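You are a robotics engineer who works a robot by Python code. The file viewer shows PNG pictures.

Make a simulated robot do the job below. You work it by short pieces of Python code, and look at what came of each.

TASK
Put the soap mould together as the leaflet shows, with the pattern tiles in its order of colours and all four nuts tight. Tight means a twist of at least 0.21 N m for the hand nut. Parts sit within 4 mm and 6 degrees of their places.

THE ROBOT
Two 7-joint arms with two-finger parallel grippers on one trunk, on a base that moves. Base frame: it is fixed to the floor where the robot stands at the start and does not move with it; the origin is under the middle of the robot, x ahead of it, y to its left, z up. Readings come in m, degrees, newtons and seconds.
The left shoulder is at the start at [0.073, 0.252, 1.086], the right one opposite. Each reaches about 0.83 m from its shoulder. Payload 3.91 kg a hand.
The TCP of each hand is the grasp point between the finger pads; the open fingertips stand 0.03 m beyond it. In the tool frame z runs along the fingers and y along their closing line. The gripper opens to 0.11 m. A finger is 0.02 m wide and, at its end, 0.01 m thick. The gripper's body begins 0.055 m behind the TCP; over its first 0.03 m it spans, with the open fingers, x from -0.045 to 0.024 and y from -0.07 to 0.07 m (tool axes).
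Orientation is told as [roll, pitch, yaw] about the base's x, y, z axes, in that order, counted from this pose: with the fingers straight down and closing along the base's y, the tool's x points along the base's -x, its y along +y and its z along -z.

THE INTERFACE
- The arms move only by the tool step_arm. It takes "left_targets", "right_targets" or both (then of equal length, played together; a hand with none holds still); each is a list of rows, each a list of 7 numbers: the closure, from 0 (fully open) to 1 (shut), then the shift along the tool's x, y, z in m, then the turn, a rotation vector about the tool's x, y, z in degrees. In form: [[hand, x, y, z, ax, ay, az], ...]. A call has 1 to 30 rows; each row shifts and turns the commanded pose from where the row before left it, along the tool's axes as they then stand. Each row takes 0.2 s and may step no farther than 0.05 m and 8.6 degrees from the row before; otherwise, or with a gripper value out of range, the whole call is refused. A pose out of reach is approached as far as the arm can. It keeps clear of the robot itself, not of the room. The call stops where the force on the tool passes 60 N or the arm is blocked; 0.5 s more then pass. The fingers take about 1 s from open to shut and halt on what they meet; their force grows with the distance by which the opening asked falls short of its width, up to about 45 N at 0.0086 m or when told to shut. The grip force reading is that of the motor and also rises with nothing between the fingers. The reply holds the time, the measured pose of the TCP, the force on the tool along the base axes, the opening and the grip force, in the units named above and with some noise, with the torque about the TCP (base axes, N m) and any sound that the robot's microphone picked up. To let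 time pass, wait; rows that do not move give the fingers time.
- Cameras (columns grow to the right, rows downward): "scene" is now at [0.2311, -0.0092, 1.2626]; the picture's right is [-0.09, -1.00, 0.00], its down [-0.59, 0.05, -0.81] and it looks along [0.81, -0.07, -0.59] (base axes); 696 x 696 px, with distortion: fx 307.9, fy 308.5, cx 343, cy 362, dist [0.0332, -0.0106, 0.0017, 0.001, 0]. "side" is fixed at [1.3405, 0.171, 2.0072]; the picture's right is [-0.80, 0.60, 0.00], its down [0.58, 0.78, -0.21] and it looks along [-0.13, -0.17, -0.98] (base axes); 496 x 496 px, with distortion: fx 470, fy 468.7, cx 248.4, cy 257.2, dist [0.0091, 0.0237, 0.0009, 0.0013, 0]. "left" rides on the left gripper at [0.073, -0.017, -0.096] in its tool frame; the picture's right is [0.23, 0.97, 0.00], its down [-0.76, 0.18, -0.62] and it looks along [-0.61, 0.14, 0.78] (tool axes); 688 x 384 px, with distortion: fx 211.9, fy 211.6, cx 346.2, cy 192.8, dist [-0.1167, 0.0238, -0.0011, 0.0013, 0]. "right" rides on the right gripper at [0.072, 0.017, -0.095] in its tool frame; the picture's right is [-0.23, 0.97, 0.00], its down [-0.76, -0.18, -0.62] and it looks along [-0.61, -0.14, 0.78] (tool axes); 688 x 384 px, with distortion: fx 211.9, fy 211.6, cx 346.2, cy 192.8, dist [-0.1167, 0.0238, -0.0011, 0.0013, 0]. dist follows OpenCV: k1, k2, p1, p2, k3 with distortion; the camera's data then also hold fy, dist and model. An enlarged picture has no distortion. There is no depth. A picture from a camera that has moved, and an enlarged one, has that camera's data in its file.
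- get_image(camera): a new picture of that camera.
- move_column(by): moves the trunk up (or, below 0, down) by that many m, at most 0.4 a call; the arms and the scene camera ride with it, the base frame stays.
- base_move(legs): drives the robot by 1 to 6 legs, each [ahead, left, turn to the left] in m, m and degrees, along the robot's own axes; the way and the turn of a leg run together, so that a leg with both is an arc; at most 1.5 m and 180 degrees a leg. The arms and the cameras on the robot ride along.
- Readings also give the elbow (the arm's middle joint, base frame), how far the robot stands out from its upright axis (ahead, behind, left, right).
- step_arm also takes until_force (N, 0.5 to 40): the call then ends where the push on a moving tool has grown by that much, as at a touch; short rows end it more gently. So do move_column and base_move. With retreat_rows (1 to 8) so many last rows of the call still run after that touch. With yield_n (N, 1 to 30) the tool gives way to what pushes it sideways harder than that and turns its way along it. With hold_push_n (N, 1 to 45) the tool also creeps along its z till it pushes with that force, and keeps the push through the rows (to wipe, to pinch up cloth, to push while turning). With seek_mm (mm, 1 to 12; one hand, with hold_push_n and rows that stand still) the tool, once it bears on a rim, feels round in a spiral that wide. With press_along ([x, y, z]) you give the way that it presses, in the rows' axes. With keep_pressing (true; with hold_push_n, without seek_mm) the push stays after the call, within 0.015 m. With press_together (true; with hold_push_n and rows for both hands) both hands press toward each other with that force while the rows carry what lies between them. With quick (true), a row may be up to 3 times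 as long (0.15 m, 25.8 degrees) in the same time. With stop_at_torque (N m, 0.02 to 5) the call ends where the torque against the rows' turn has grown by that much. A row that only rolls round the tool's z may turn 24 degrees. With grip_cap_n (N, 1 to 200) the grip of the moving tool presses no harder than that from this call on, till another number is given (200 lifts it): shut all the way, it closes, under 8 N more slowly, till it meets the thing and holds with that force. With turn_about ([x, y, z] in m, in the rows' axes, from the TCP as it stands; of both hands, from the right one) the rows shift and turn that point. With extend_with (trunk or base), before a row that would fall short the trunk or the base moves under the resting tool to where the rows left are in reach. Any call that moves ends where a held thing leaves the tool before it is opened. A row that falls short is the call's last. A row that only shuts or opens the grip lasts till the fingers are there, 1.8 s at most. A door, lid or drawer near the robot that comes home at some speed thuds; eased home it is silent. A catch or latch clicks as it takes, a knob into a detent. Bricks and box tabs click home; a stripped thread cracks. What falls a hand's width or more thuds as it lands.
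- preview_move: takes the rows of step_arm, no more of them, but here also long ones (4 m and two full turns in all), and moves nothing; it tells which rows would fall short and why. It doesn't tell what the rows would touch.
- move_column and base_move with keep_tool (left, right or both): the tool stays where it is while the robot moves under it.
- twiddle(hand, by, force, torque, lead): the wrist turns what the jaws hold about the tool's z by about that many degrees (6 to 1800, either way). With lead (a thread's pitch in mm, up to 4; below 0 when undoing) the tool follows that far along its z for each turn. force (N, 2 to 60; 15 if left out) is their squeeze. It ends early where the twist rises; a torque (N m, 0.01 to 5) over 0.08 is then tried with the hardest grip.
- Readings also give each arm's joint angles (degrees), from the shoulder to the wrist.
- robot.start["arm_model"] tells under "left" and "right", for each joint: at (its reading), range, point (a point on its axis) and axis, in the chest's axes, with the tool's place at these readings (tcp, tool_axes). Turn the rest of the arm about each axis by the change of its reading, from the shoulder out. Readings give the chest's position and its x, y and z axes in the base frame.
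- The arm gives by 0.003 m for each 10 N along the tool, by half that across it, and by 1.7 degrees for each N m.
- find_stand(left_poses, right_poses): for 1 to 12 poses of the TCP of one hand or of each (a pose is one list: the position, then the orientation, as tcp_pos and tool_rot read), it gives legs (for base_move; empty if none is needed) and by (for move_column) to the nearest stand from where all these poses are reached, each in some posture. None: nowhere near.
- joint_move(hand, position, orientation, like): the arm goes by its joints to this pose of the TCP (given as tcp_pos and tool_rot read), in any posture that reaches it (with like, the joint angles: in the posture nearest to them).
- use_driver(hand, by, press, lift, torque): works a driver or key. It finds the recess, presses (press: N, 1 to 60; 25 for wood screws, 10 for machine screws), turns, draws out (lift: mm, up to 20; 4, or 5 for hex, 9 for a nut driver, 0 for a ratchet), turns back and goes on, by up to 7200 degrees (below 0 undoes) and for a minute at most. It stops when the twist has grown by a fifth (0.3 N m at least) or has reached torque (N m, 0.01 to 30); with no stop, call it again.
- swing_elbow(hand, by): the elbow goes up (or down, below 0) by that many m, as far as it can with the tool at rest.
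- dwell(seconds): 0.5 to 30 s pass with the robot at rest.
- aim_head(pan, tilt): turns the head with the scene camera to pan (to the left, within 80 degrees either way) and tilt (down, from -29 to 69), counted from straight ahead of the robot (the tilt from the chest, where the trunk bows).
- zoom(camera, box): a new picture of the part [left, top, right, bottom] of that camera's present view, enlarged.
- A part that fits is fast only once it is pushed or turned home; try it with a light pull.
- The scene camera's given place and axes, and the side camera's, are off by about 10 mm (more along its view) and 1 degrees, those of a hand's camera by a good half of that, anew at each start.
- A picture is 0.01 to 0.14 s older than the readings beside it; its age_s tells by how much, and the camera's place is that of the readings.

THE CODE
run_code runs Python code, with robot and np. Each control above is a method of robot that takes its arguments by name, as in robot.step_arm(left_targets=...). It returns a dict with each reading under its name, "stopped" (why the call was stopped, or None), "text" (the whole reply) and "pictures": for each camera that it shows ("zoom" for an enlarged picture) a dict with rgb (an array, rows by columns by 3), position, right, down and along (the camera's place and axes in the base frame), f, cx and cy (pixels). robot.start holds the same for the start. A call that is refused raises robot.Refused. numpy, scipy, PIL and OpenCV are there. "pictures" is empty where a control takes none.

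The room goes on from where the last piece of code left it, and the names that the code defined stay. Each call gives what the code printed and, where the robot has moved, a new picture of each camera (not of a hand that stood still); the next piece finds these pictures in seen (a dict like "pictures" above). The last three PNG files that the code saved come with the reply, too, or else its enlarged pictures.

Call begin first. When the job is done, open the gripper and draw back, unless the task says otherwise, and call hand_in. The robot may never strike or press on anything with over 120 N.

Request:
begin()

```text
The code runs in /workdir/runs/start0.
clock: 0.0
left_tcp_pos: [0.5215, 0.2136, 1.1228]
left_tool_rot: [-0.1, -0.1, 0.1]
left_contact_force: [1.0, 0.2, -0.3]
left_moment: [0.0, -0.01, 0.01]
left_opening: 0.11
left_grasp_force: 0.1
left_joint angles: [140.1, 36.7, -78.6, 87.3, -74.4, 113.1, -124.5]
left_elbow: [0.341, 0.431, 1.1857]
right_tcp_pos: [0.3834, -0.1988, 1.0951]
right_tool_rot: [0.0, 0.0, 0.0]
right_contact_force: [0.0, -0.2, 0.2]
right_moment: [-0.03, -0.05, -0.02]
right_opening: 0.1101
right_grasp_force: 0.0
right_joint angles: [130.4, 44.5, -62.4, 120.1, -64.8, 115.2, -97.0]
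right_elbow: [0.3221, -0.4671, 1.1436]
trunk travel left (down, up): [-0.35, 0.164]
robot x, y, heading: [0.0004, -0.0025, 0.2]
stands out: [0.573, 0.306, 0.501, 0.541]
chest position: [0.0571, -0.0006, 1.0963]
chest axes: [[0.8595, 0.0, -0.5112], [0.0, 1.0, 0.0], [0.5112, 0.0, 0.8595]]
head pan, tilt: [-5.3, 36.0]
at 0 s; pictures: scene, right, left, side
```

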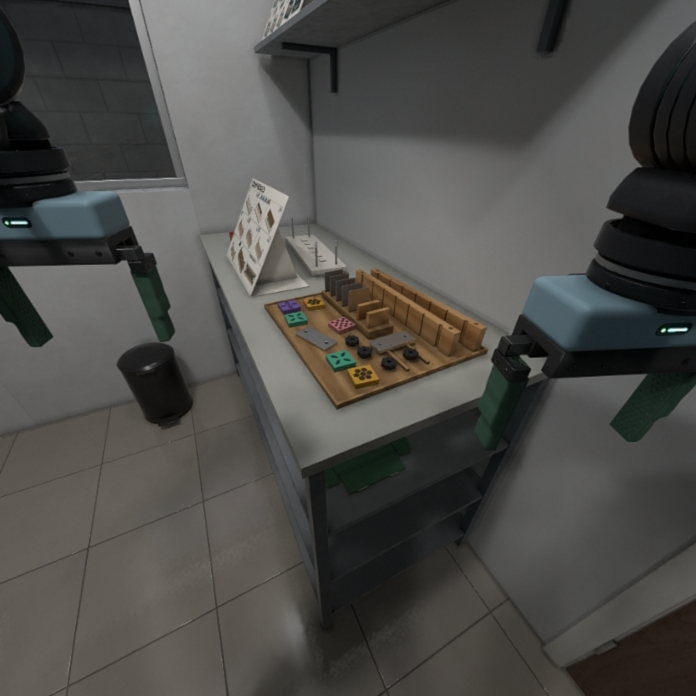

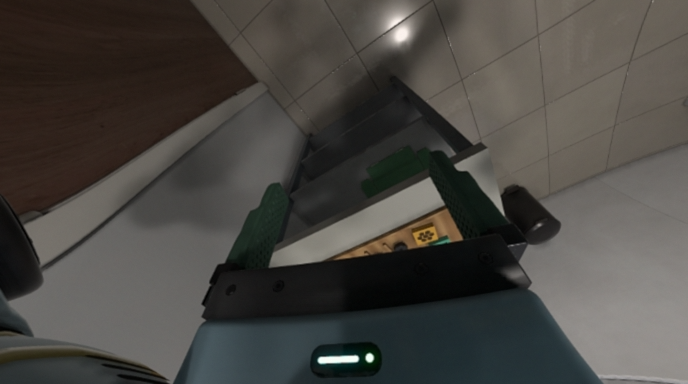

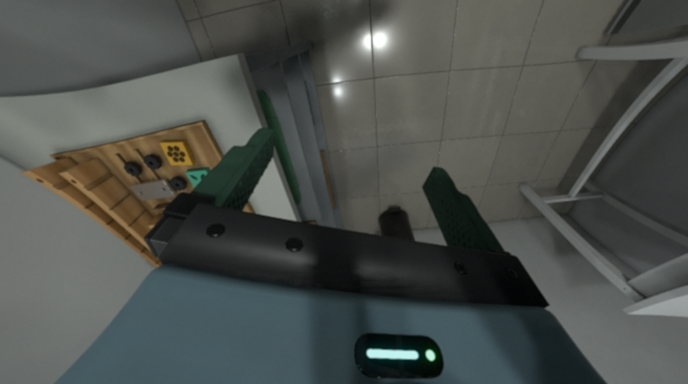

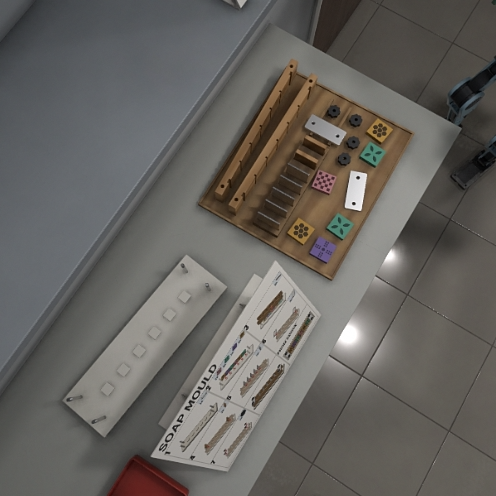

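```python
print(robot.start.keys())
print(robot.start['arm_model'])
r=robot.zoom(camera='side', box=[130,250,340,480])
r=robot.zoom(camera='side', box=[190,50,420,290])
r=robot.zoom(camera='side', box=[50,240,250,450])
print(r['text'])
print({k:(v if k!='rgb' else v.shape) for k,v in r['pictures']['zoom'].items()})
```

```text
dict_keys(['stopped', 'text', 'clock', 'left_tcp_pos', 'left_tool_rot', 'left_contact_force', 'left_moment', 'left_opening', 'left_grasp_force', 'left_joint angles', 'left_elbow', 'right_tcp_pos', 'right_tool_rot', 'right_contact_force', 'right_moment', 'right_opening', 'right_grasp_force', 'right_joint angles', 'right_elbow', 'trunk travel left (down, up)', 'robot x, y, heading', 'stands out', 'chest position', 'chest axes', 'head pan, tilt', 'pictures', 'arm_model'])
{'left': {'at': [140.09, 36.69, -78.62, 87.34, -74.37, 113.06, -124.48], 'range': [[-66.0, 170.0], [-23.0, 147.0], [-147.0, 147.0], [2.0, 144.0], [-164.0, 164.0], [-115.0, 115.0], [-172.0, 172.0]], 'point': [[0.02, 0.182, 0.0], [0.02, 0.252, 0.0], [0.0714, 0.3117, 0.0614], [0.198, 0.4273, 0.222], [0.2375, 0.3718, 0.2989], [0.2893, 0.2135, 0.4251], [0.3174, 0.2135, 0.3778]], 'axis': [[0.0, -1.0, 0.0], [-0.767, 0.0, 0.6416], [-0.5145, -0.5975, -0.615], [0.8276, -0.1582, -0.5386], [-0.2481, 0.7576, -0.6038], [0.7079, 0.5673, 0.4208], [-0.5113, 0.0004, 0.8594]], 'slides': [False, False, False, False, False, False, False], 'tcp': [0.3864, 0.2135, 0.2618], 'tool_axes': [[-0.8594, -0.0014, -0.5113], [-0.001, 1.0, -0.0011], [0.5113, -0.0004, -0.8594]]}, 'right': {'at': [130.41, 44.51, -62.43, 120.06, -64.85, 115.16, -97.02], 'range': [[-66.0, 170.0], [-23.0, 147.0], [-147.0, 147.0], [2.0, 144.0], [-164.0, 164.0], [-115.0, 115.0], [-172.0, 172.0]], 'point': [[0.02, -0.182, 0.0], [0.02, -0.252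, 0.0], [0.0742, -0.322, 0.0462], [0.2059, -0.4664, 0.1765], [0.2106, -0.3868, 0.2414], [0.185, -0.1991, 0.3295], [0.2131, -0.1991, 0.2823]], 'axis': [[0.0, -1.0, 0.0], [0.6483, 0.0, -0.7614], [0.5429, -0.7011, 0.4623], [-0.8218, -0.3301, 0.4645], [-0.1222, 0.8983, 0.4221], [-0.8531, 0.1223, -0.5073], [0.5111, 0.0001, -0.8595]], 'slides': [False, False, False, False, False, False, False], 'tcp': [0.2821, -0.1991, 0.1662], 'tool_axes': [[-0.8595, 0.0001, -0.5111], [0.0001, 1.0, 0.0001], [0.5111, 0.0001, -0.8595]]}}
2.36 times; it has an f, cx and cy of its own
{'position': array([1.3405, 0.171 , 2.0072]), 'right': array([-0.8011,  0.5985,  0.    ]), 'down': array([ 0.5845,  0.7824, -0.2148]), 'along': array([-0.1286, -0.1721, -0.9767]), 'f': 1110.1, 'cx': 480.2, 'cy': 40.8, 'age_s': 0.057, 'rgb': (496, 496, 3)}
at 0 s; pictures: 002_zoom.png, 003_zoom.png, 004_zoom.png
```

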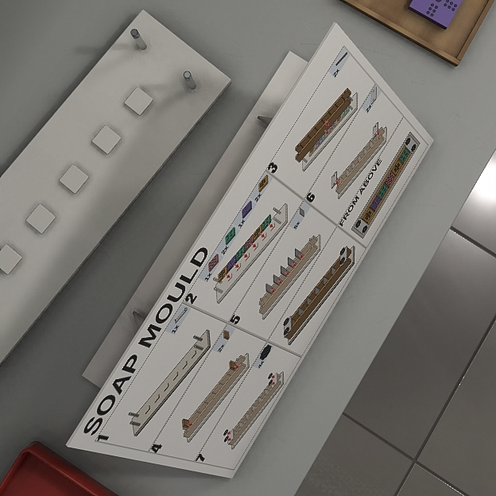

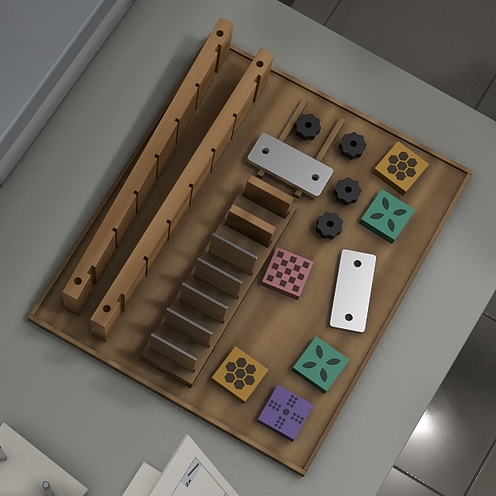

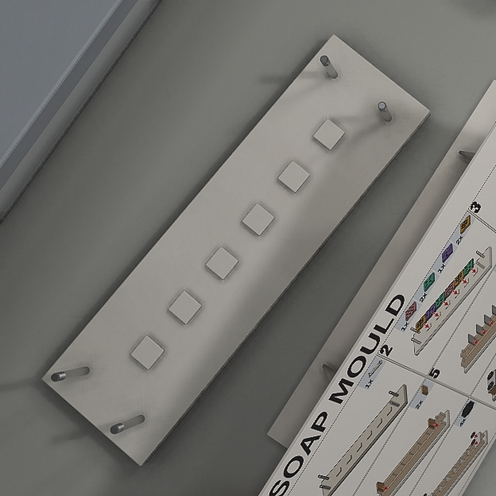

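```python
from PIL import Image
import cv2
def save(name,a,s=1):
    im=Image.fromarray(a)
    if s!=1: im=im.resize((int(im.width*s),int(im.height*s)),Image.LANCZOS)
    im.save(name)
def Z(cam,box): 
    return robot.zoom(camera=cam, box=box)['pictures']['zoom']
a=Z('side',[240,255,330,345]); b=Z('side',[200,320,290,410]); c=Z('side',[150,385,245,480])
for n,p in zip('abc',(a,b,c)):
    im=Image.fromarray(p['rgb']).resize((992,992),Image.LANCZOS).rotate(-56,Image.BICUBIC,expand=True); im.save(n+'.png')
```

```text
at 0 s; pictures: a.png, b.png, c.png
```

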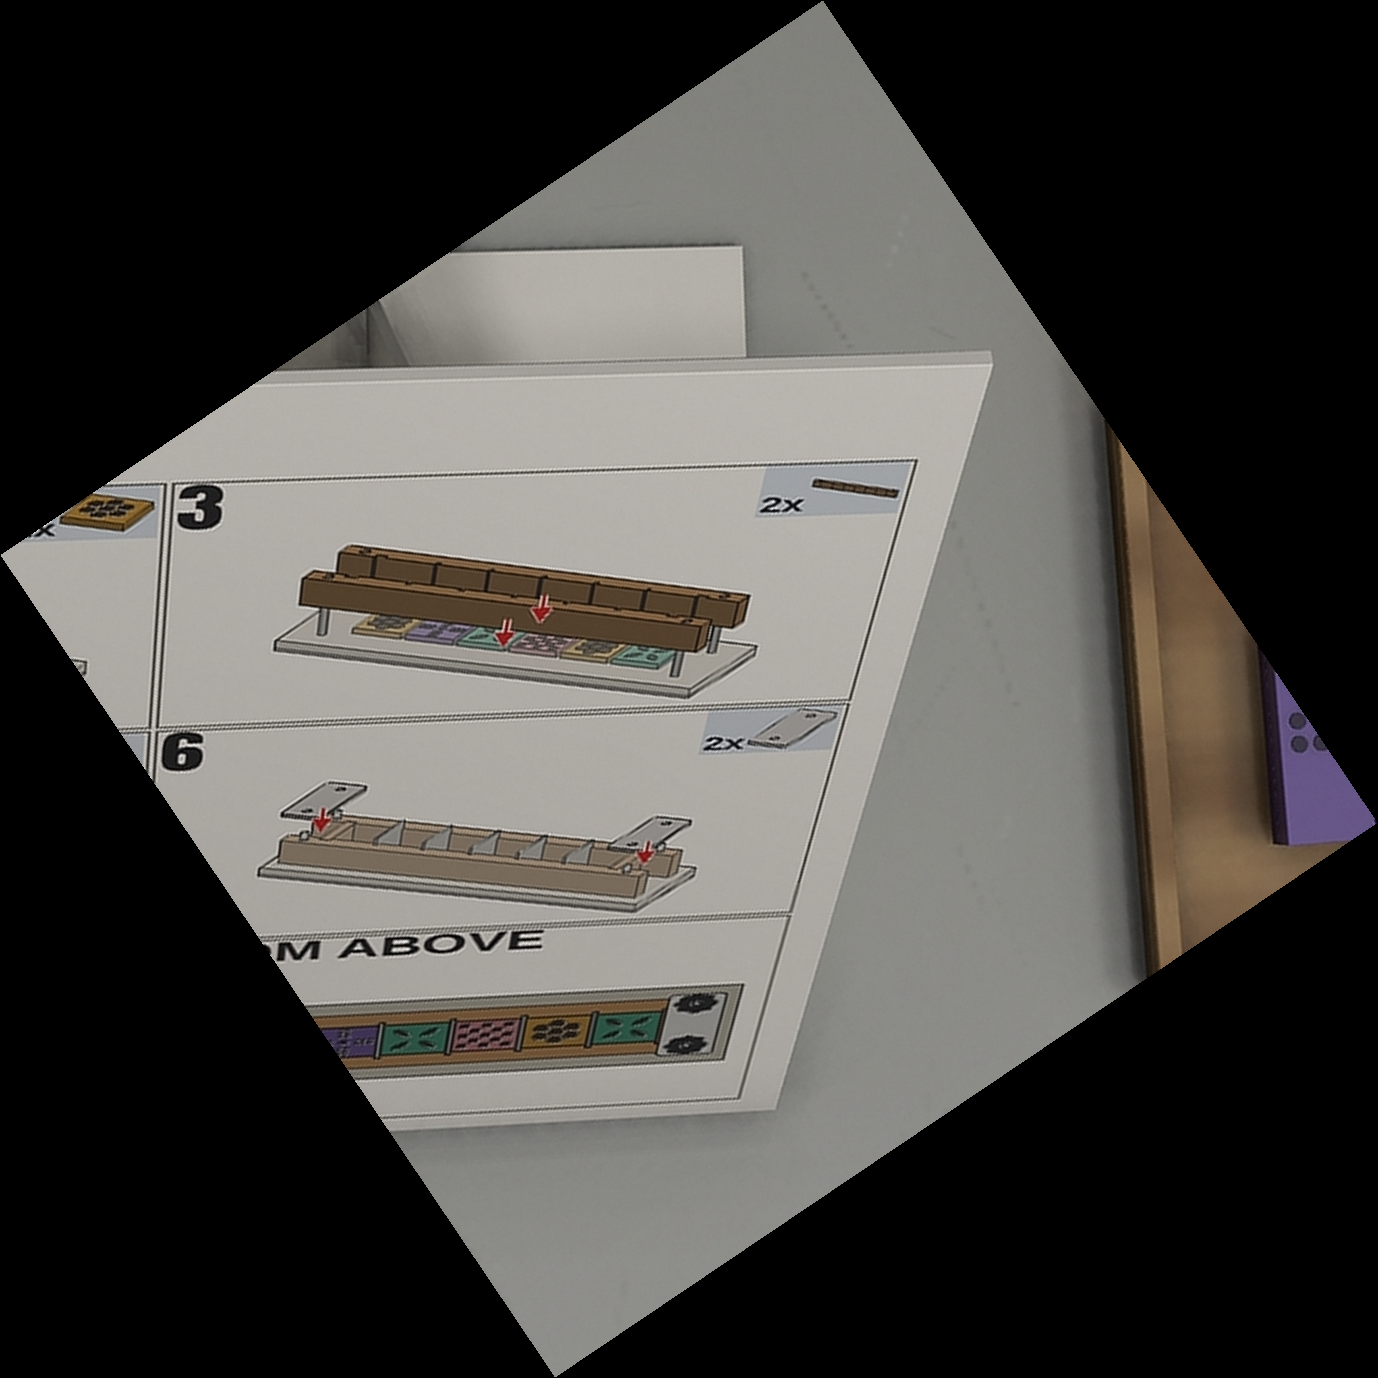

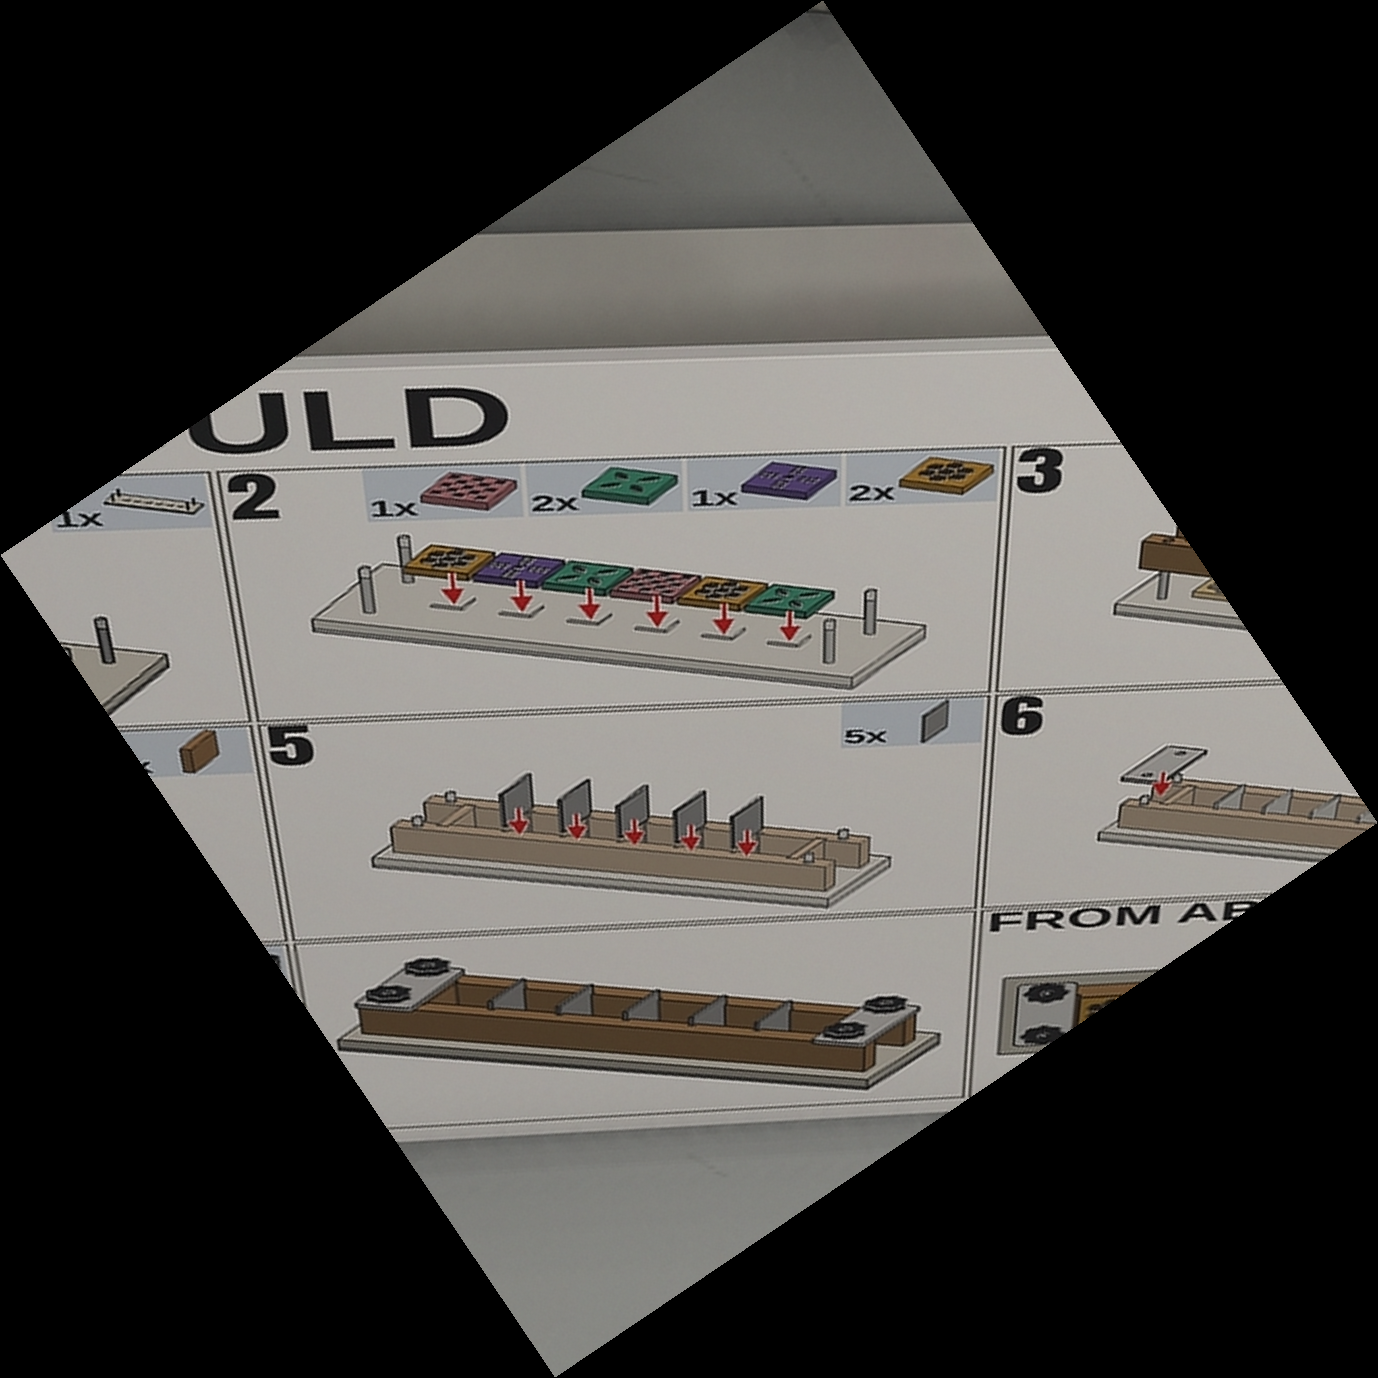

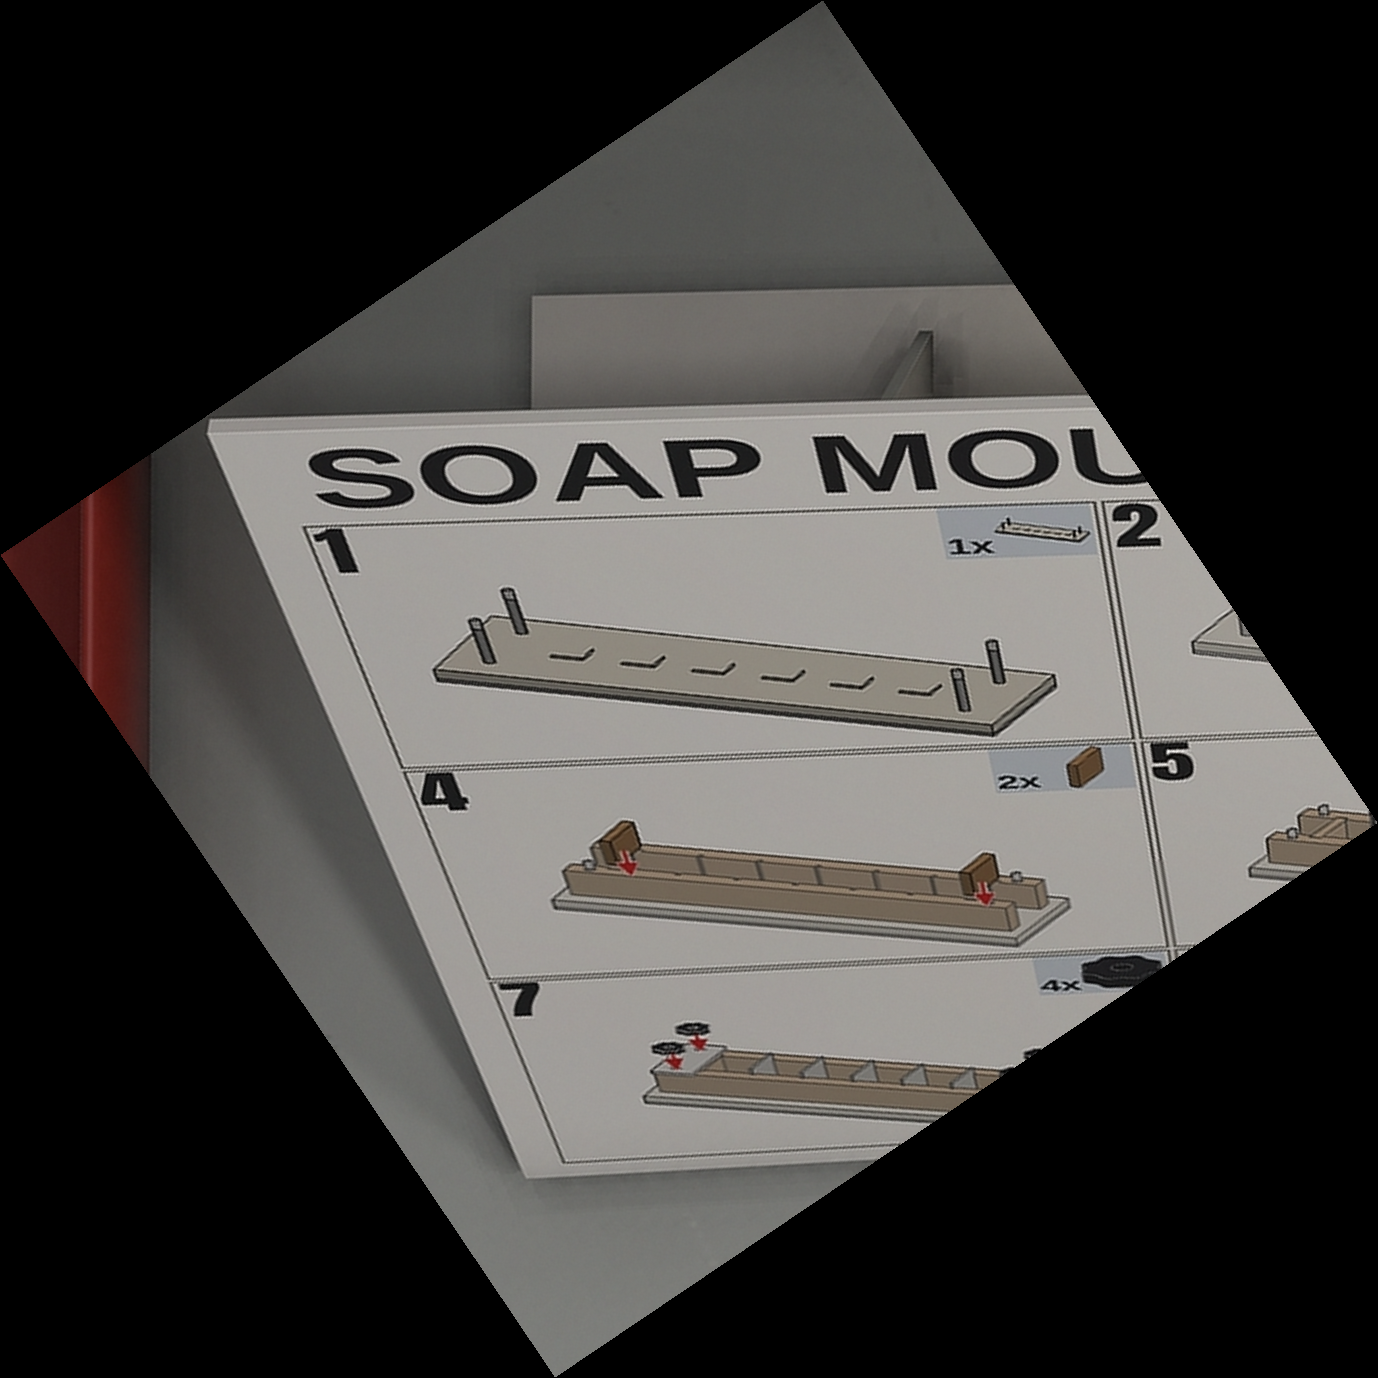

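```python
P=robot.start['pictures']
for k,p in P.items(): print(k,{a:(b if a!='rgb' else b.shape) for a,b in p.items()})
def ray(p,u,v):
    fx=p['f']; fy=p.get('fy',fx)
    if 'dist' in p and p['dist'] is not None:
        K=np.array([[fx,0,p['cx']],[0,fy,p['cy']],[0,0,1.]])
        x,y=cv2.undistortPointsIter(np.array([[[u,v]]],float),K,np.array(p['dist'],float),None,None,(3,100,1e-9))[0,0]
    else: x,y=(u-p['cx'])/fx,(v-p['cy'])/fy
    d=np.array(p['right'])*x+np.array(p['down'])*y+np.array(p['along'])
    return np.array(p['position'],float),d/np.linalg.norm(d)
def onz(p,u,v,z):
    o,d=ray(p,u,v); return o+d*(z-o[2])/d[2]
def tri(*obs):
    A=np.zeros((3,3));b=np.zeros(3);R=[]
    for p,u,v in obs:
        o,d=ray(p,u,v);M=np.eye(3)-np.outer(d,d);A+=M;b+=M@o;R.append((o,M))
    X=np.linalg.solve(A,b); return X,[float(np.linalg.norm(M@(X-o))) for o,M in R]
def proj(p,X):
    X=np.atleast_2d(X)-np.array(p['position'])
    x=X@np.array(p['right']);y=X@np.array(p['down']);z=X@np.array(p['along']);x=x/z;y=y/z
    if 'dist' in p and p['dist'] is not None:
        k1,k2,p1,p2,k3=p['dist'];r2=x*x+y*y;g=1+k1*r2+k2*r2**2+k3*r2**3
        x,y=x*g+2*p1*x*y+p2*(r2+2*x*x),y*g+p1*(r2+2*y*y)+2*p2*x*y
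    return np.stack([p['f']*x+p['cx'],p.get('fy',p['f'])*y+p['cy']],1)
np.set_printoptions(precision=4,suppress=True,linewidth=160)
S,D=P['scene'],P['side']
for n,a,b in [('bench corner',(301,468),(461,129)),('tray c',(337,407),(412,132)),('tray c2',(265,305),(332,279)),('yellow',(363,375),(379,130)),('purple',(288,305),(323,249)),('leaf top R',(289,195),(276,261)),('leaf top L',(252,178),(151,457)),('leaf bot R',(251,295),(320,315)),('leaf bot L',(227,256),(229,471)),('stud',(337,240),(184,266)),('stud2',(316,243),(207,286))]:
    print(n,*tri((S,*a),(D,*b)))
z1=Z('scene',[200,160,400,360]); z2=Z('scene',[250,230,500,430])
```

```text
scene {'position': array([ 0.2311, -0.0092,  1.2626]), 'right': array([-0.0921, -0.9958,  0.    ]), 'down': array([-0.5854,  0.0541, -0.8089]), 'along': array([ 0.8055, -0.0745, -0.5879]), 'f': 307.9, 'cx': 343.0, 'cy': 362.0, 'fy': 308.5, 'dist': array([ 0.0332, -0.0106,  0.0017,  0.001 ,  0.    ]), 'model': 'radial', 'age_s': 0.032, 'rgb': (696, 696, 3)}
right {'position': array([ 0.3117, -0.1808,  1.1904]), 'right': array([2.275e-01, 9.737e-01, 7.000e-04]), 'down': array([ 0.7614, -0.1783,  0.6232]), 'along': array([ 0.607 , -0.1413, -0.782 ]), 'f': 211.9, 'cx': 346.2, 'cy': 192.8, 'fy': 211.6, 'dist': array([-0.1167,  0.0238, -0.0011,  0.0013,  0.    ]), 'model': 'radial', 'age_s': 0.03, 'rgb': (384, 688, 3)}
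left {'position': array([0.4493, 0.1969, 1.2191]), 'right': array([-2.279e-01,  9.737e-01, -4.000e-04]), 'down': array([0.761 , 0.1784, 0.6237]), 'along': array([ 0.6074,  0.1418, -0.7816]), 'f': 211.9, 'cx': 346.2, 'cy': 192.8, 'fy': 211.6, 'dist': array([-0.1167,  0.0238, -0.0011,  0.0013,  0.    ]), 'model': 'radial', 'age_s': 0.047, 'rgb': (384, 688, 3)}
side {'position': array([1.3405, 0.171 , 2.0072]), 'right': array([-0.8011,  0.5985,  0.    ]), 'down': array([ 0.5845,  0.7824, -0.2148]), 'along': array([-0.1286, -0.1721, -0.9767]), 'f': 470.0, 'cx': 248.4, 'cy': 257.2, 'fy': 468.7, 'dist': array([0.0091, 0.0237, 0.0009, 0.0013, 0.    ]), 'model': 'radial', 'age_s': 0.057, 'rgb': (496, 496, 3)}
bench corner [0.5249 0.0267 0.8521] [0.0017481732018562943, 0.0017481732018563088]
tray c [ 0.6409 -0.0401  0.8629] [0.004188066958461476, 0.004188066958461472]
tray c2 [1.0604 0.1381 0.8744] [0.000876553077911806, 0.0008765530779116855]
yellow [ 0.7137 -0.0961  0.8756] [0.001718036967828816, 0.0017180369678288768]
purple [1.0334 0.0687 0.8846] [0.0025548367316863465, 0.002554836731686304]
leaf top R [1.1881 0.0521 1.1337] [0.002282031902082269, 0.0022820319020822565]
leaf top L [1.5726 0.2012 1.1379] [0.0005993496812691201, 0.0005993496812691384]
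leaf bot R [1.1385 0.1891 0.8726] [0.0007650102388504423, 0.0007650102388504042]
leaf bot L [1.5194 0.3378 0.8771] [8.932618150873672e-06, 8.932618151072962e-06]
stud [ 1.3322 -0.0856  0.9763] [0.004724937570817799, 0.004724937570817708]
stud2 [ 1.3175 -0.0157  0.9728] [0.0020021417080691353, 0.0020021417080691058]
at 0 s; pictures: 008_zoom.png, 009_zoom.png
```

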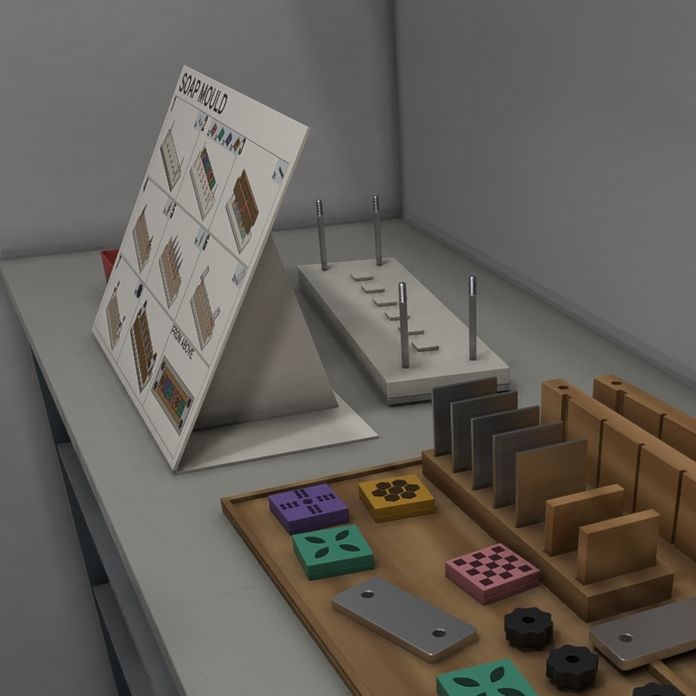

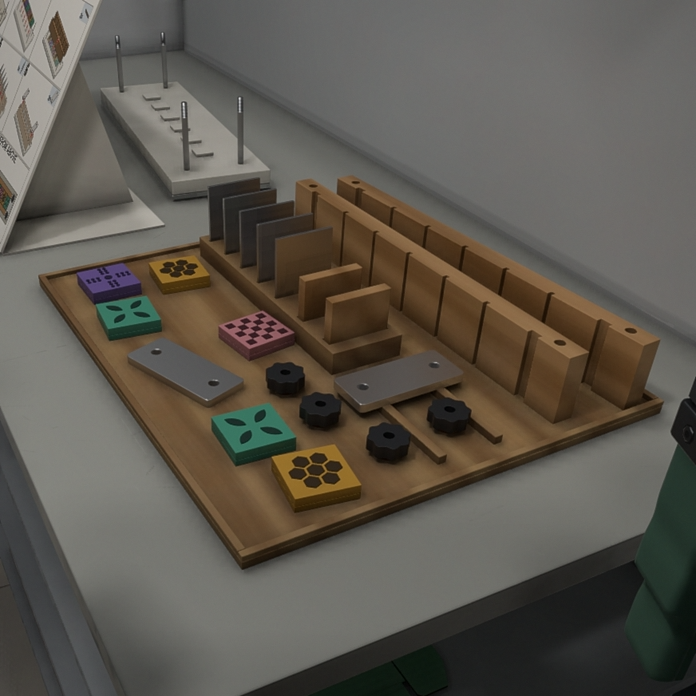

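```python
ims=[]
for pan,tilt in [(45,35),(80,40),(5,0)]:
    r=robot.aim_head(pan=pan,tilt=tilt); p=robot.get_image(camera='scene')['pictures']['scene']; ims.append(p); save(f'h{pan}.png',p['rgb'])
print(r['text'])
```

```text
clock: 4.9
left_tcp_pos: [0.5215, 0.2135, 1.1228]
left_tool_rot: [-0.1, -0.1, 0.1]
left_contact_force: [-0.5, 0.5, -0.5]
left_moment: [-0.04, 0.02, -0.01]
left_opening: 0.11
left_grasp_force: 0.0
left_joint angles: [140.1, 36.7, -78.6, 87.3, -74.4, 113.1, -124.5]
left_elbow: [0.341, 0.431, 1.1857]
right_tcp_pos: [0.3834, -0.1988, 1.095]
right_tool_rot: [0.0, 0.0, 0.0]
right_contact_force: [0.5, 0.8, 0.7]
right_moment: [-0.01, 0.02, 0.0]
right_opening: 0.1101
right_grasp_force: 0.1
right_joint angles: [130.4, 44.5, -62.4, 120.1, -64.9, 115.2, -97.0]
right_elbow: [0.3221, -0.4671, 1.1436]
trunk travel left (down, up): [-0.35, 0.164]
robot x, y, heading: [0.0004, -0.0025, 0.2]
stands out: [0.573, 0.306, 0.501, 0.541]
chest position: [0.0571, -0.0006, 1.0963]
chest axes: [[0.8595, 0.0, -0.5112], [0.0, 1.0, 0.0], [0.5112, 0.0, 0.8595]]
head pan, tilt: [4.9, 0.0]
at 5 s; pictures: scene, side, h45.png, h80.png, h5.png
```

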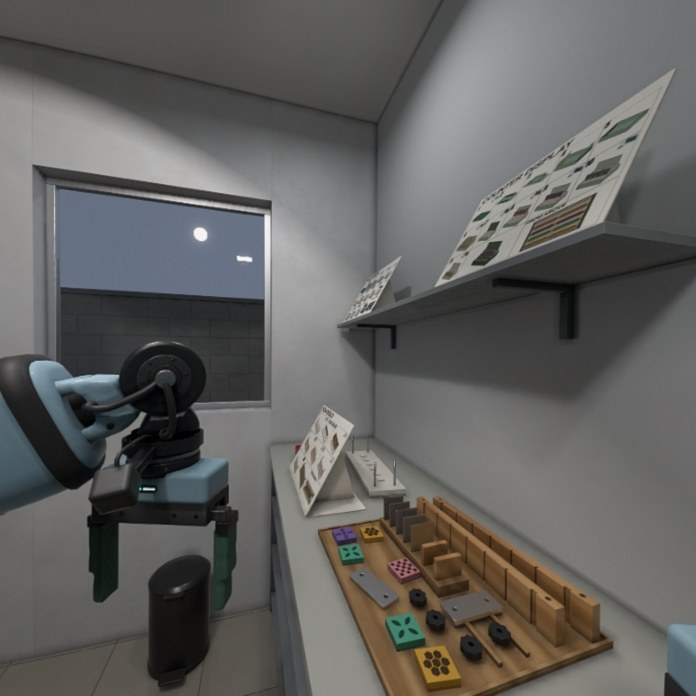

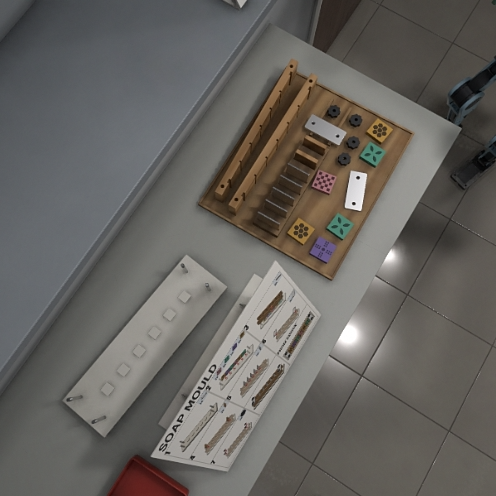

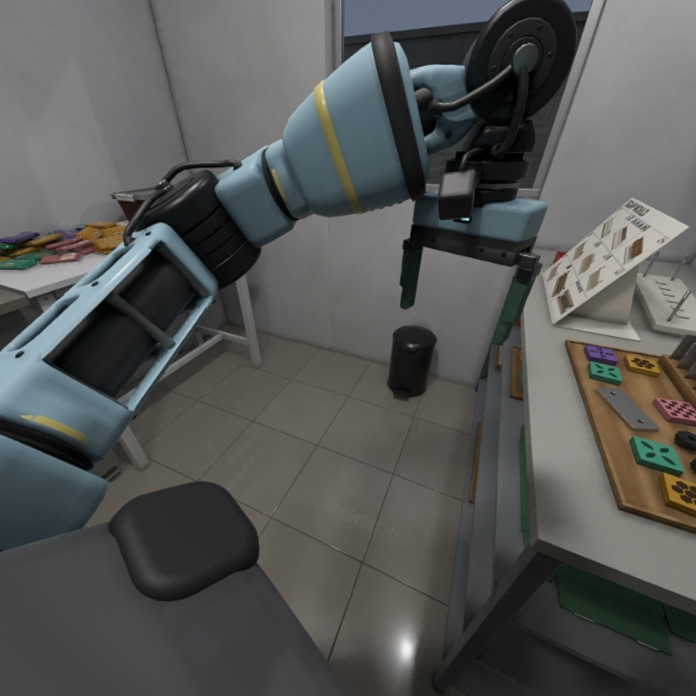

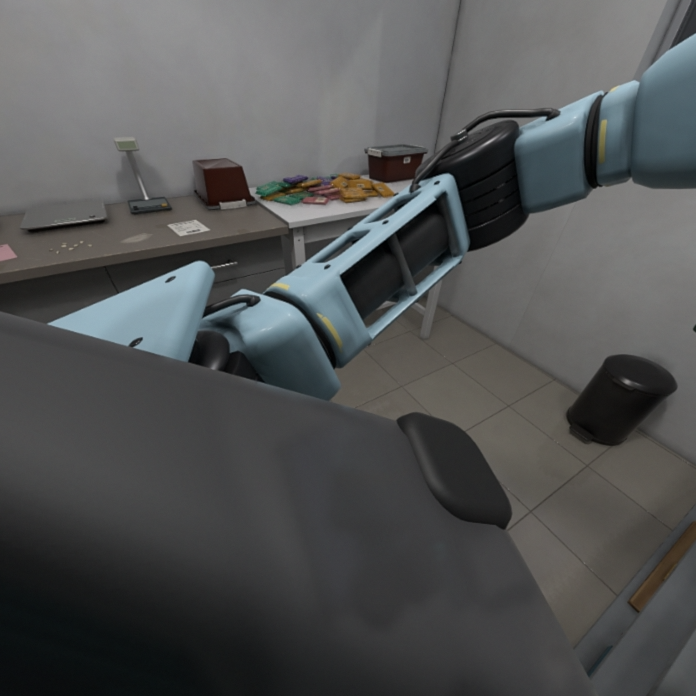

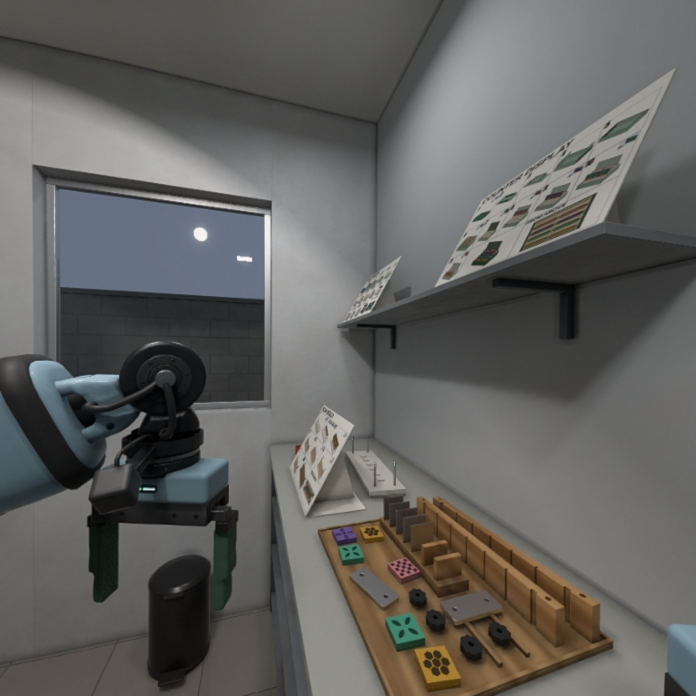

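```python
zb=0.86
c0=onz(D,461,129,zb); c1=onz(D,233,495,zb)
print(c0,c1,np.degrees(np.arctan2(*(c1-c0)[[1,0]])))
c2=onz(D,270,22,zb); print(c2,np.degrees(np.arctan2(*(c2-c0)[[1,0]])))
th=np.arctan2(*(c1-c0)[[1,0]]); es=np.array([np.cos(th),np.sin(th),0]); ed=np.array([np.sin(th),-np.cos(th),0])
def sd(X): X=np.array(X)-c0; return np.array([X@es,X@ed,X[2]+zb])
print('back',sd(c2))
for n,X in [('tray',[0.6409,-0.0401,.86]),('tray2',[1.0604,0.1381,.87]),('lTR',[1.1881,0.0521,1.1337]),('lTL',[1.5726,0.2012,1.1379]),('lBR',[1.1385,0.1891,0.8726]),('lBL',[1.5194,0.3378,0.8771]),('stud',[1.3322,-0.0856,0.9763]),('stud',[1.3175,-0.0157,0.9728]),('robot',[0,0,0])]: print(n,sd(X))
for uv in [(188,254),(228,286),(105,436),(65,402)]: print('base',sd(onz(D,*uv,0.89)))
for uv in [(292,62),(312,78),(220,196),(233,209)]: print('wall',sd(onz(D,*uv,0.94)))
p=ims[0]
for n,uv in [('bin',(403,397)),('bin2',(428,385)),('leg',(257,366)),('leg2',(143,466)),('wall',(300,343)),('wall2',(470,388))]: print(n,sd(onz(p,*uv,0)))
p=ims[2]
# shelf
for zs in [1.35,1.4,1.45,1.5]:
    print(zs, sd(onz(p,606,223,zs)), sd(onz(p,338,325,zs)), sd(onz(D,0,320,zs)), sd(onz(D,270,0,zs)))
```

```text
[0.5308 0.026  0.86  ] [1.5444 0.3857 0.86  ] 19.540538282291596
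[ 0.7365 -0.5371  0.86  ] -69.9240310073341
back [0.0056 0.5995 0.86  ]
tray [0.0817 0.0991 0.86  ]
tray2 [0.5366 0.0715 0.87  ]
lTR [0.6282 0.1953 1.1337]
lTL [1.0404 0.1833 1.1379]
lBR [0.6273 0.0496 0.8726]
lBL [1.036  0.0368 0.8771]
stud [0.718  0.3732 0.9763]
stud [0.7275 0.3024 0.9728]
robot [-0.5089 -0.153   0.    ]
base [0.6822 0.3975 0.89  ]
base [0.6934 0.2719 0.89  ]
base [1.1271 0.31   0.89  ]
base [1.1194 0.4302 0.89  ]
wall [0.1287 0.4561 0.94  ]
wall [0.1391 0.3892 0.94  ]
wall [0.5289 0.4045 0.94  ]
wall [0.5387 0.3602 0.94  ]
bin [ 1.1553 -0.4321  0.    ]
bin2 [ 1.3372 -0.3201  0.    ]
leg [ 1.0325 -1.4491  0.    ]
leg2 [ 0.1439 -1.4206  0.    ]
wall [ 1.4241 -1.3407  0.    ]
wall2 [ 1.422  -0.0744  0.    ]
1.35 [-0.2472 -0.0323  1.35  ] [-0.113 -0.041  1.35 ] [0.9567 0.4515 1.35  ] [0.3158 0.4231 1.35  ]
1.4 [-0.1616  0.0877  1.4   ] [0.2938 0.0581 1.4   ] [0.9456 0.4274 1.4   ] [0.3535 0.4011 1.4   ]
1.45 [-0.076   0.2077  1.45  ] [0.7005 0.1572 1.45  ] [0.9346 0.4032 1.45  ] [0.3912 0.3791 1.45  ]
1.5 [0.0096 0.3277 1.5   ] [1.1073 0.2563 1.5   ] [0.9235 0.3791 1.5   ] [0.429  0.3571 1.5   ]
at 5 s; pictures: none, as the robot has not moved
```

```python
def W(s,d,z=0): 
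    X=c0+s*es+d*ed; X[2]=z; return X
st={}
def upd(r):
    global st
    st={k:v for k,v in r.items() if k not in('pictures',)}
    return r
def legto(x,y,h=None):
    rx,ry,rh=st['robot x, y, heading']; a=np.radians(rh)
    dx,dy=x-rx,y-ry
    return [float(dx*np.cos(a)+dy*np.sin(a)),float(-dx*np.sin(a)+dy*np.cos(a)),0.0]
upd(robot.aim_head(pan=0,tilt=40))
X=W(-0.3,-0.7); upd(robot.base_move(legs=[legto(*X[:2])])); print(st['stopped'],st['robot x, y, heading'])
X=W(0.55,-0.72); upd(robot.base_move(legs=[legto(*X[:2])])); print(st['stopped'],st['robot x, y, heading'])
upd(robot.base_move(legs=[[0,0,np.degrees(th)-90-st['robot x, y, heading'][2]]])); print(st['text'])
```

```text
None [0.0147, 0.5914, -0.1]
None [0.7901, 0.8937, 0.3]
clock: 20.2
left_tcp_pos: [1.1667, 0.4743, 1.1237]
left_tool_rot: [0.0, 0.1, -70.3]
left_contact_force: [0.9, 0.4, -0.6]
left_moment: [-0.01, 0.01, 0.0]
left_opening: 0.11
left_grasp_force: 0.0
left_joint angles: [140.1, 36.7, -78.6, 87.3, -74.4, 113.1, -124.5]
left_elbow: [1.3047, 0.7182, 1.183]
right_tcp_pos: [0.7304, 0.4655, 1.0959]
right_tool_rot: [0.0, 0.0, -70.3]
right_contact_force: [0.3, -0.1, -0.1]
right_moment: [-0.02, -0.01, -0.01]
right_opening: 0.1101
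right_grasp_force: 0.1
right_joint angles: [130.4, 44.5, -62.4, 120.1, -64.9, 115.1, -97.0]
right_elbow: [0.4605, 0.432, 1.1436]
trunk travel left (down, up): [-0.35, 0.164]
robot x, y, heading: [0.7905, 0.8924, -70.3]
stands out: [0.573, 0.306, 0.501, 0.541]
chest position: [0.807, 0.8413, 1.0978]
chest axes: [[0.2902, -0.809, -0.5112], [0.9413, 0.3376, 0.0001], [0.1725, -0.4812, 0.8595]]
head pan, tilt: [0.0, 40.0]
at 20 s; pictures: scene, right, left, side
```

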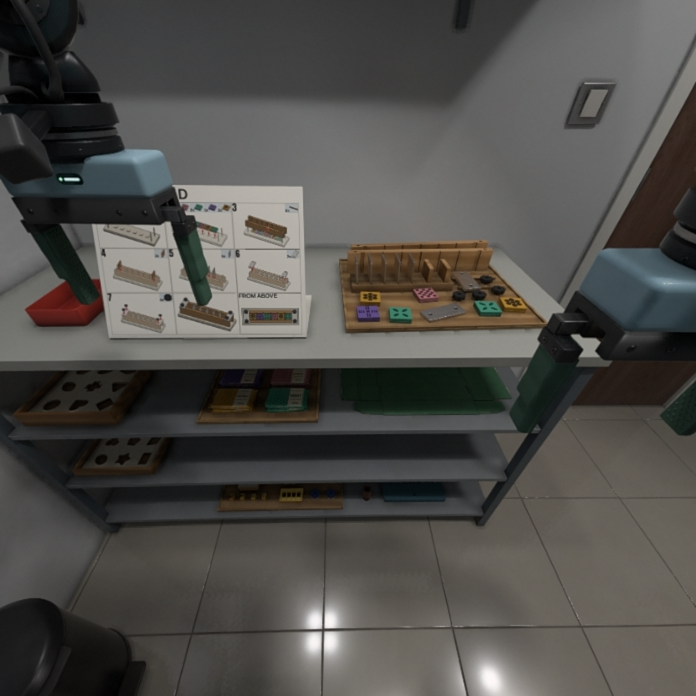

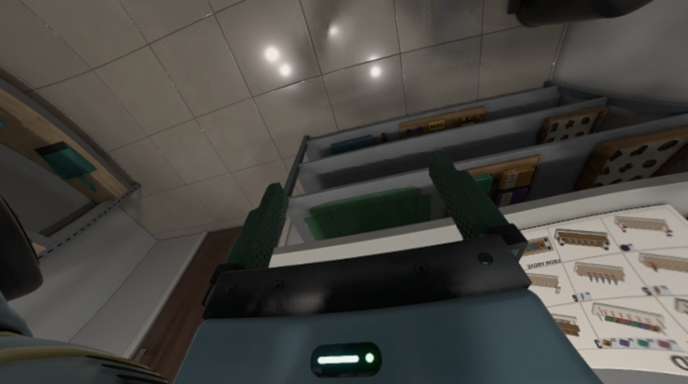

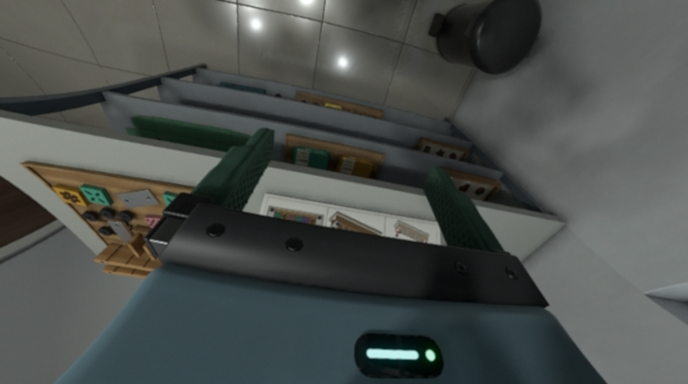

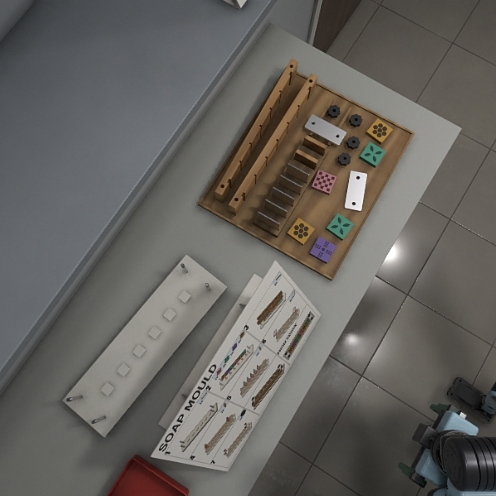

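```python
def rel(X):
    rx,ry,rh=st['robot x, y, heading']; a=np.radians(rh); dx,dy=X[0]-rx,X[1]-ry
    return np.array([dx*np.cos(a)+dy*np.sin(a),-dx*np.sin(a)+dy*np.cos(a),X[2]])
def chest():
    print('chest',rel(st['chest position']),'bow',np.degrees(np.arcsin(-st['chest axes'][0][2])),st['trunk travel left (down, up)'],st['stands out'],st['stopped'],rel(st['left_tcp_pos']),rel(st['right_tcp_pos']))
z=Z('scene',[160,180,330,350])
chest()
for by in [0.08,0.084,-0.164,-0.1]:
    upd(robot.move_column(by=by)); chest()
upd(robot.move_column(by=0.1)); chest()
yaw=np.degrees(th)-90
for h in ['left','right']:
  for s_,d_,z_ in [(0.9,0.36,0.92),(1.09,0.4,0.98),(0.33,0.45,0.93)]:
    r=robot.find_stand(**{h+'_poses':[list(W(s_,d_,z_))+[0,0,yaw]]}); print(h,s_,d_,r['text'])
```

```text
chest [ 0.0537 -0.0017  1.0978] bow 30.74379424280241 [-0.35, 0.164] [0.573, 0.306, 0.501, 0.541] None [0.5204 0.2132 1.1237] [ 0.3817 -0.2005  1.0959]
chest [ 0.0367 -0.0015  1.1761] bow 23.765857428099633 [-0.43, 0.084] [0.575, 0.28, 0.491, 0.537] None [0.5211 0.2115 1.2024] [ 0.3824 -0.1995  1.174 ]
chest [-0.0187 -0.001   1.2619] bow 7.105688622579006 [-0.514, 0.0] [0.579, 0.28, 0.456, 0.525] None [0.5217 0.2102 1.2833] [ 0.3837 -0.201   1.2558]
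chest [ 0.0529 -0.0006  1.0967] bow 30.690477214010436 [-0.35, 0.164] [0.574, 0.306, 0.5, 0.541] None [0.5206 0.2111 1.1242] [ 0.3811 -0.2009  1.0959]
chest [ 0.071  -0.0012  1.0029] bow 36.213799199980876 [-0.25, 0.264] [0.573, 0.321, 0.509, 0.545] None [0.5196 0.2117 1.0253] [ 0.3801 -0.2013  0.9955]
chest [ 0.0545 -0.0003  1.0942] bow 30.870540698827835 [-0.35, 0.164] [0.574, 0.307, 0.5, 0.541] None [0.5208 0.2124 1.1224] [ 0.3817 -0.201   1.0946]
left 0.9 0.36 legs: [[0.375, 0.15, 0.0], [0.0, 0.0, -30.0]]
by: 0.0
left 1.09 0.4 legs: [[0.375, 0.225, 0.0], [0.0, 0.0, -30.0]]
by: 0.0
left 0.33 0.45 legs: [[0.375, -0.225, 0.0], [0.0, 0.0, -60.0]]
by: 0.0
right 0.9 0.36 legs: [[0.375, 0.225, 0.0], [0.0, 0.0, 60.0]]
by: 0.0
right 1.09 0.4 legs: [[0.375, 0.225, 0.0], [0.0, 0.0, 90.0]]
by: 0.0
right 0.33 0.45 legs: [[0.375, -0.15, 0.0], [0.0, 0.0, 60.0]]
by: 0.0
at 30 s; pictures: scene, side, 022_zoom.png
```

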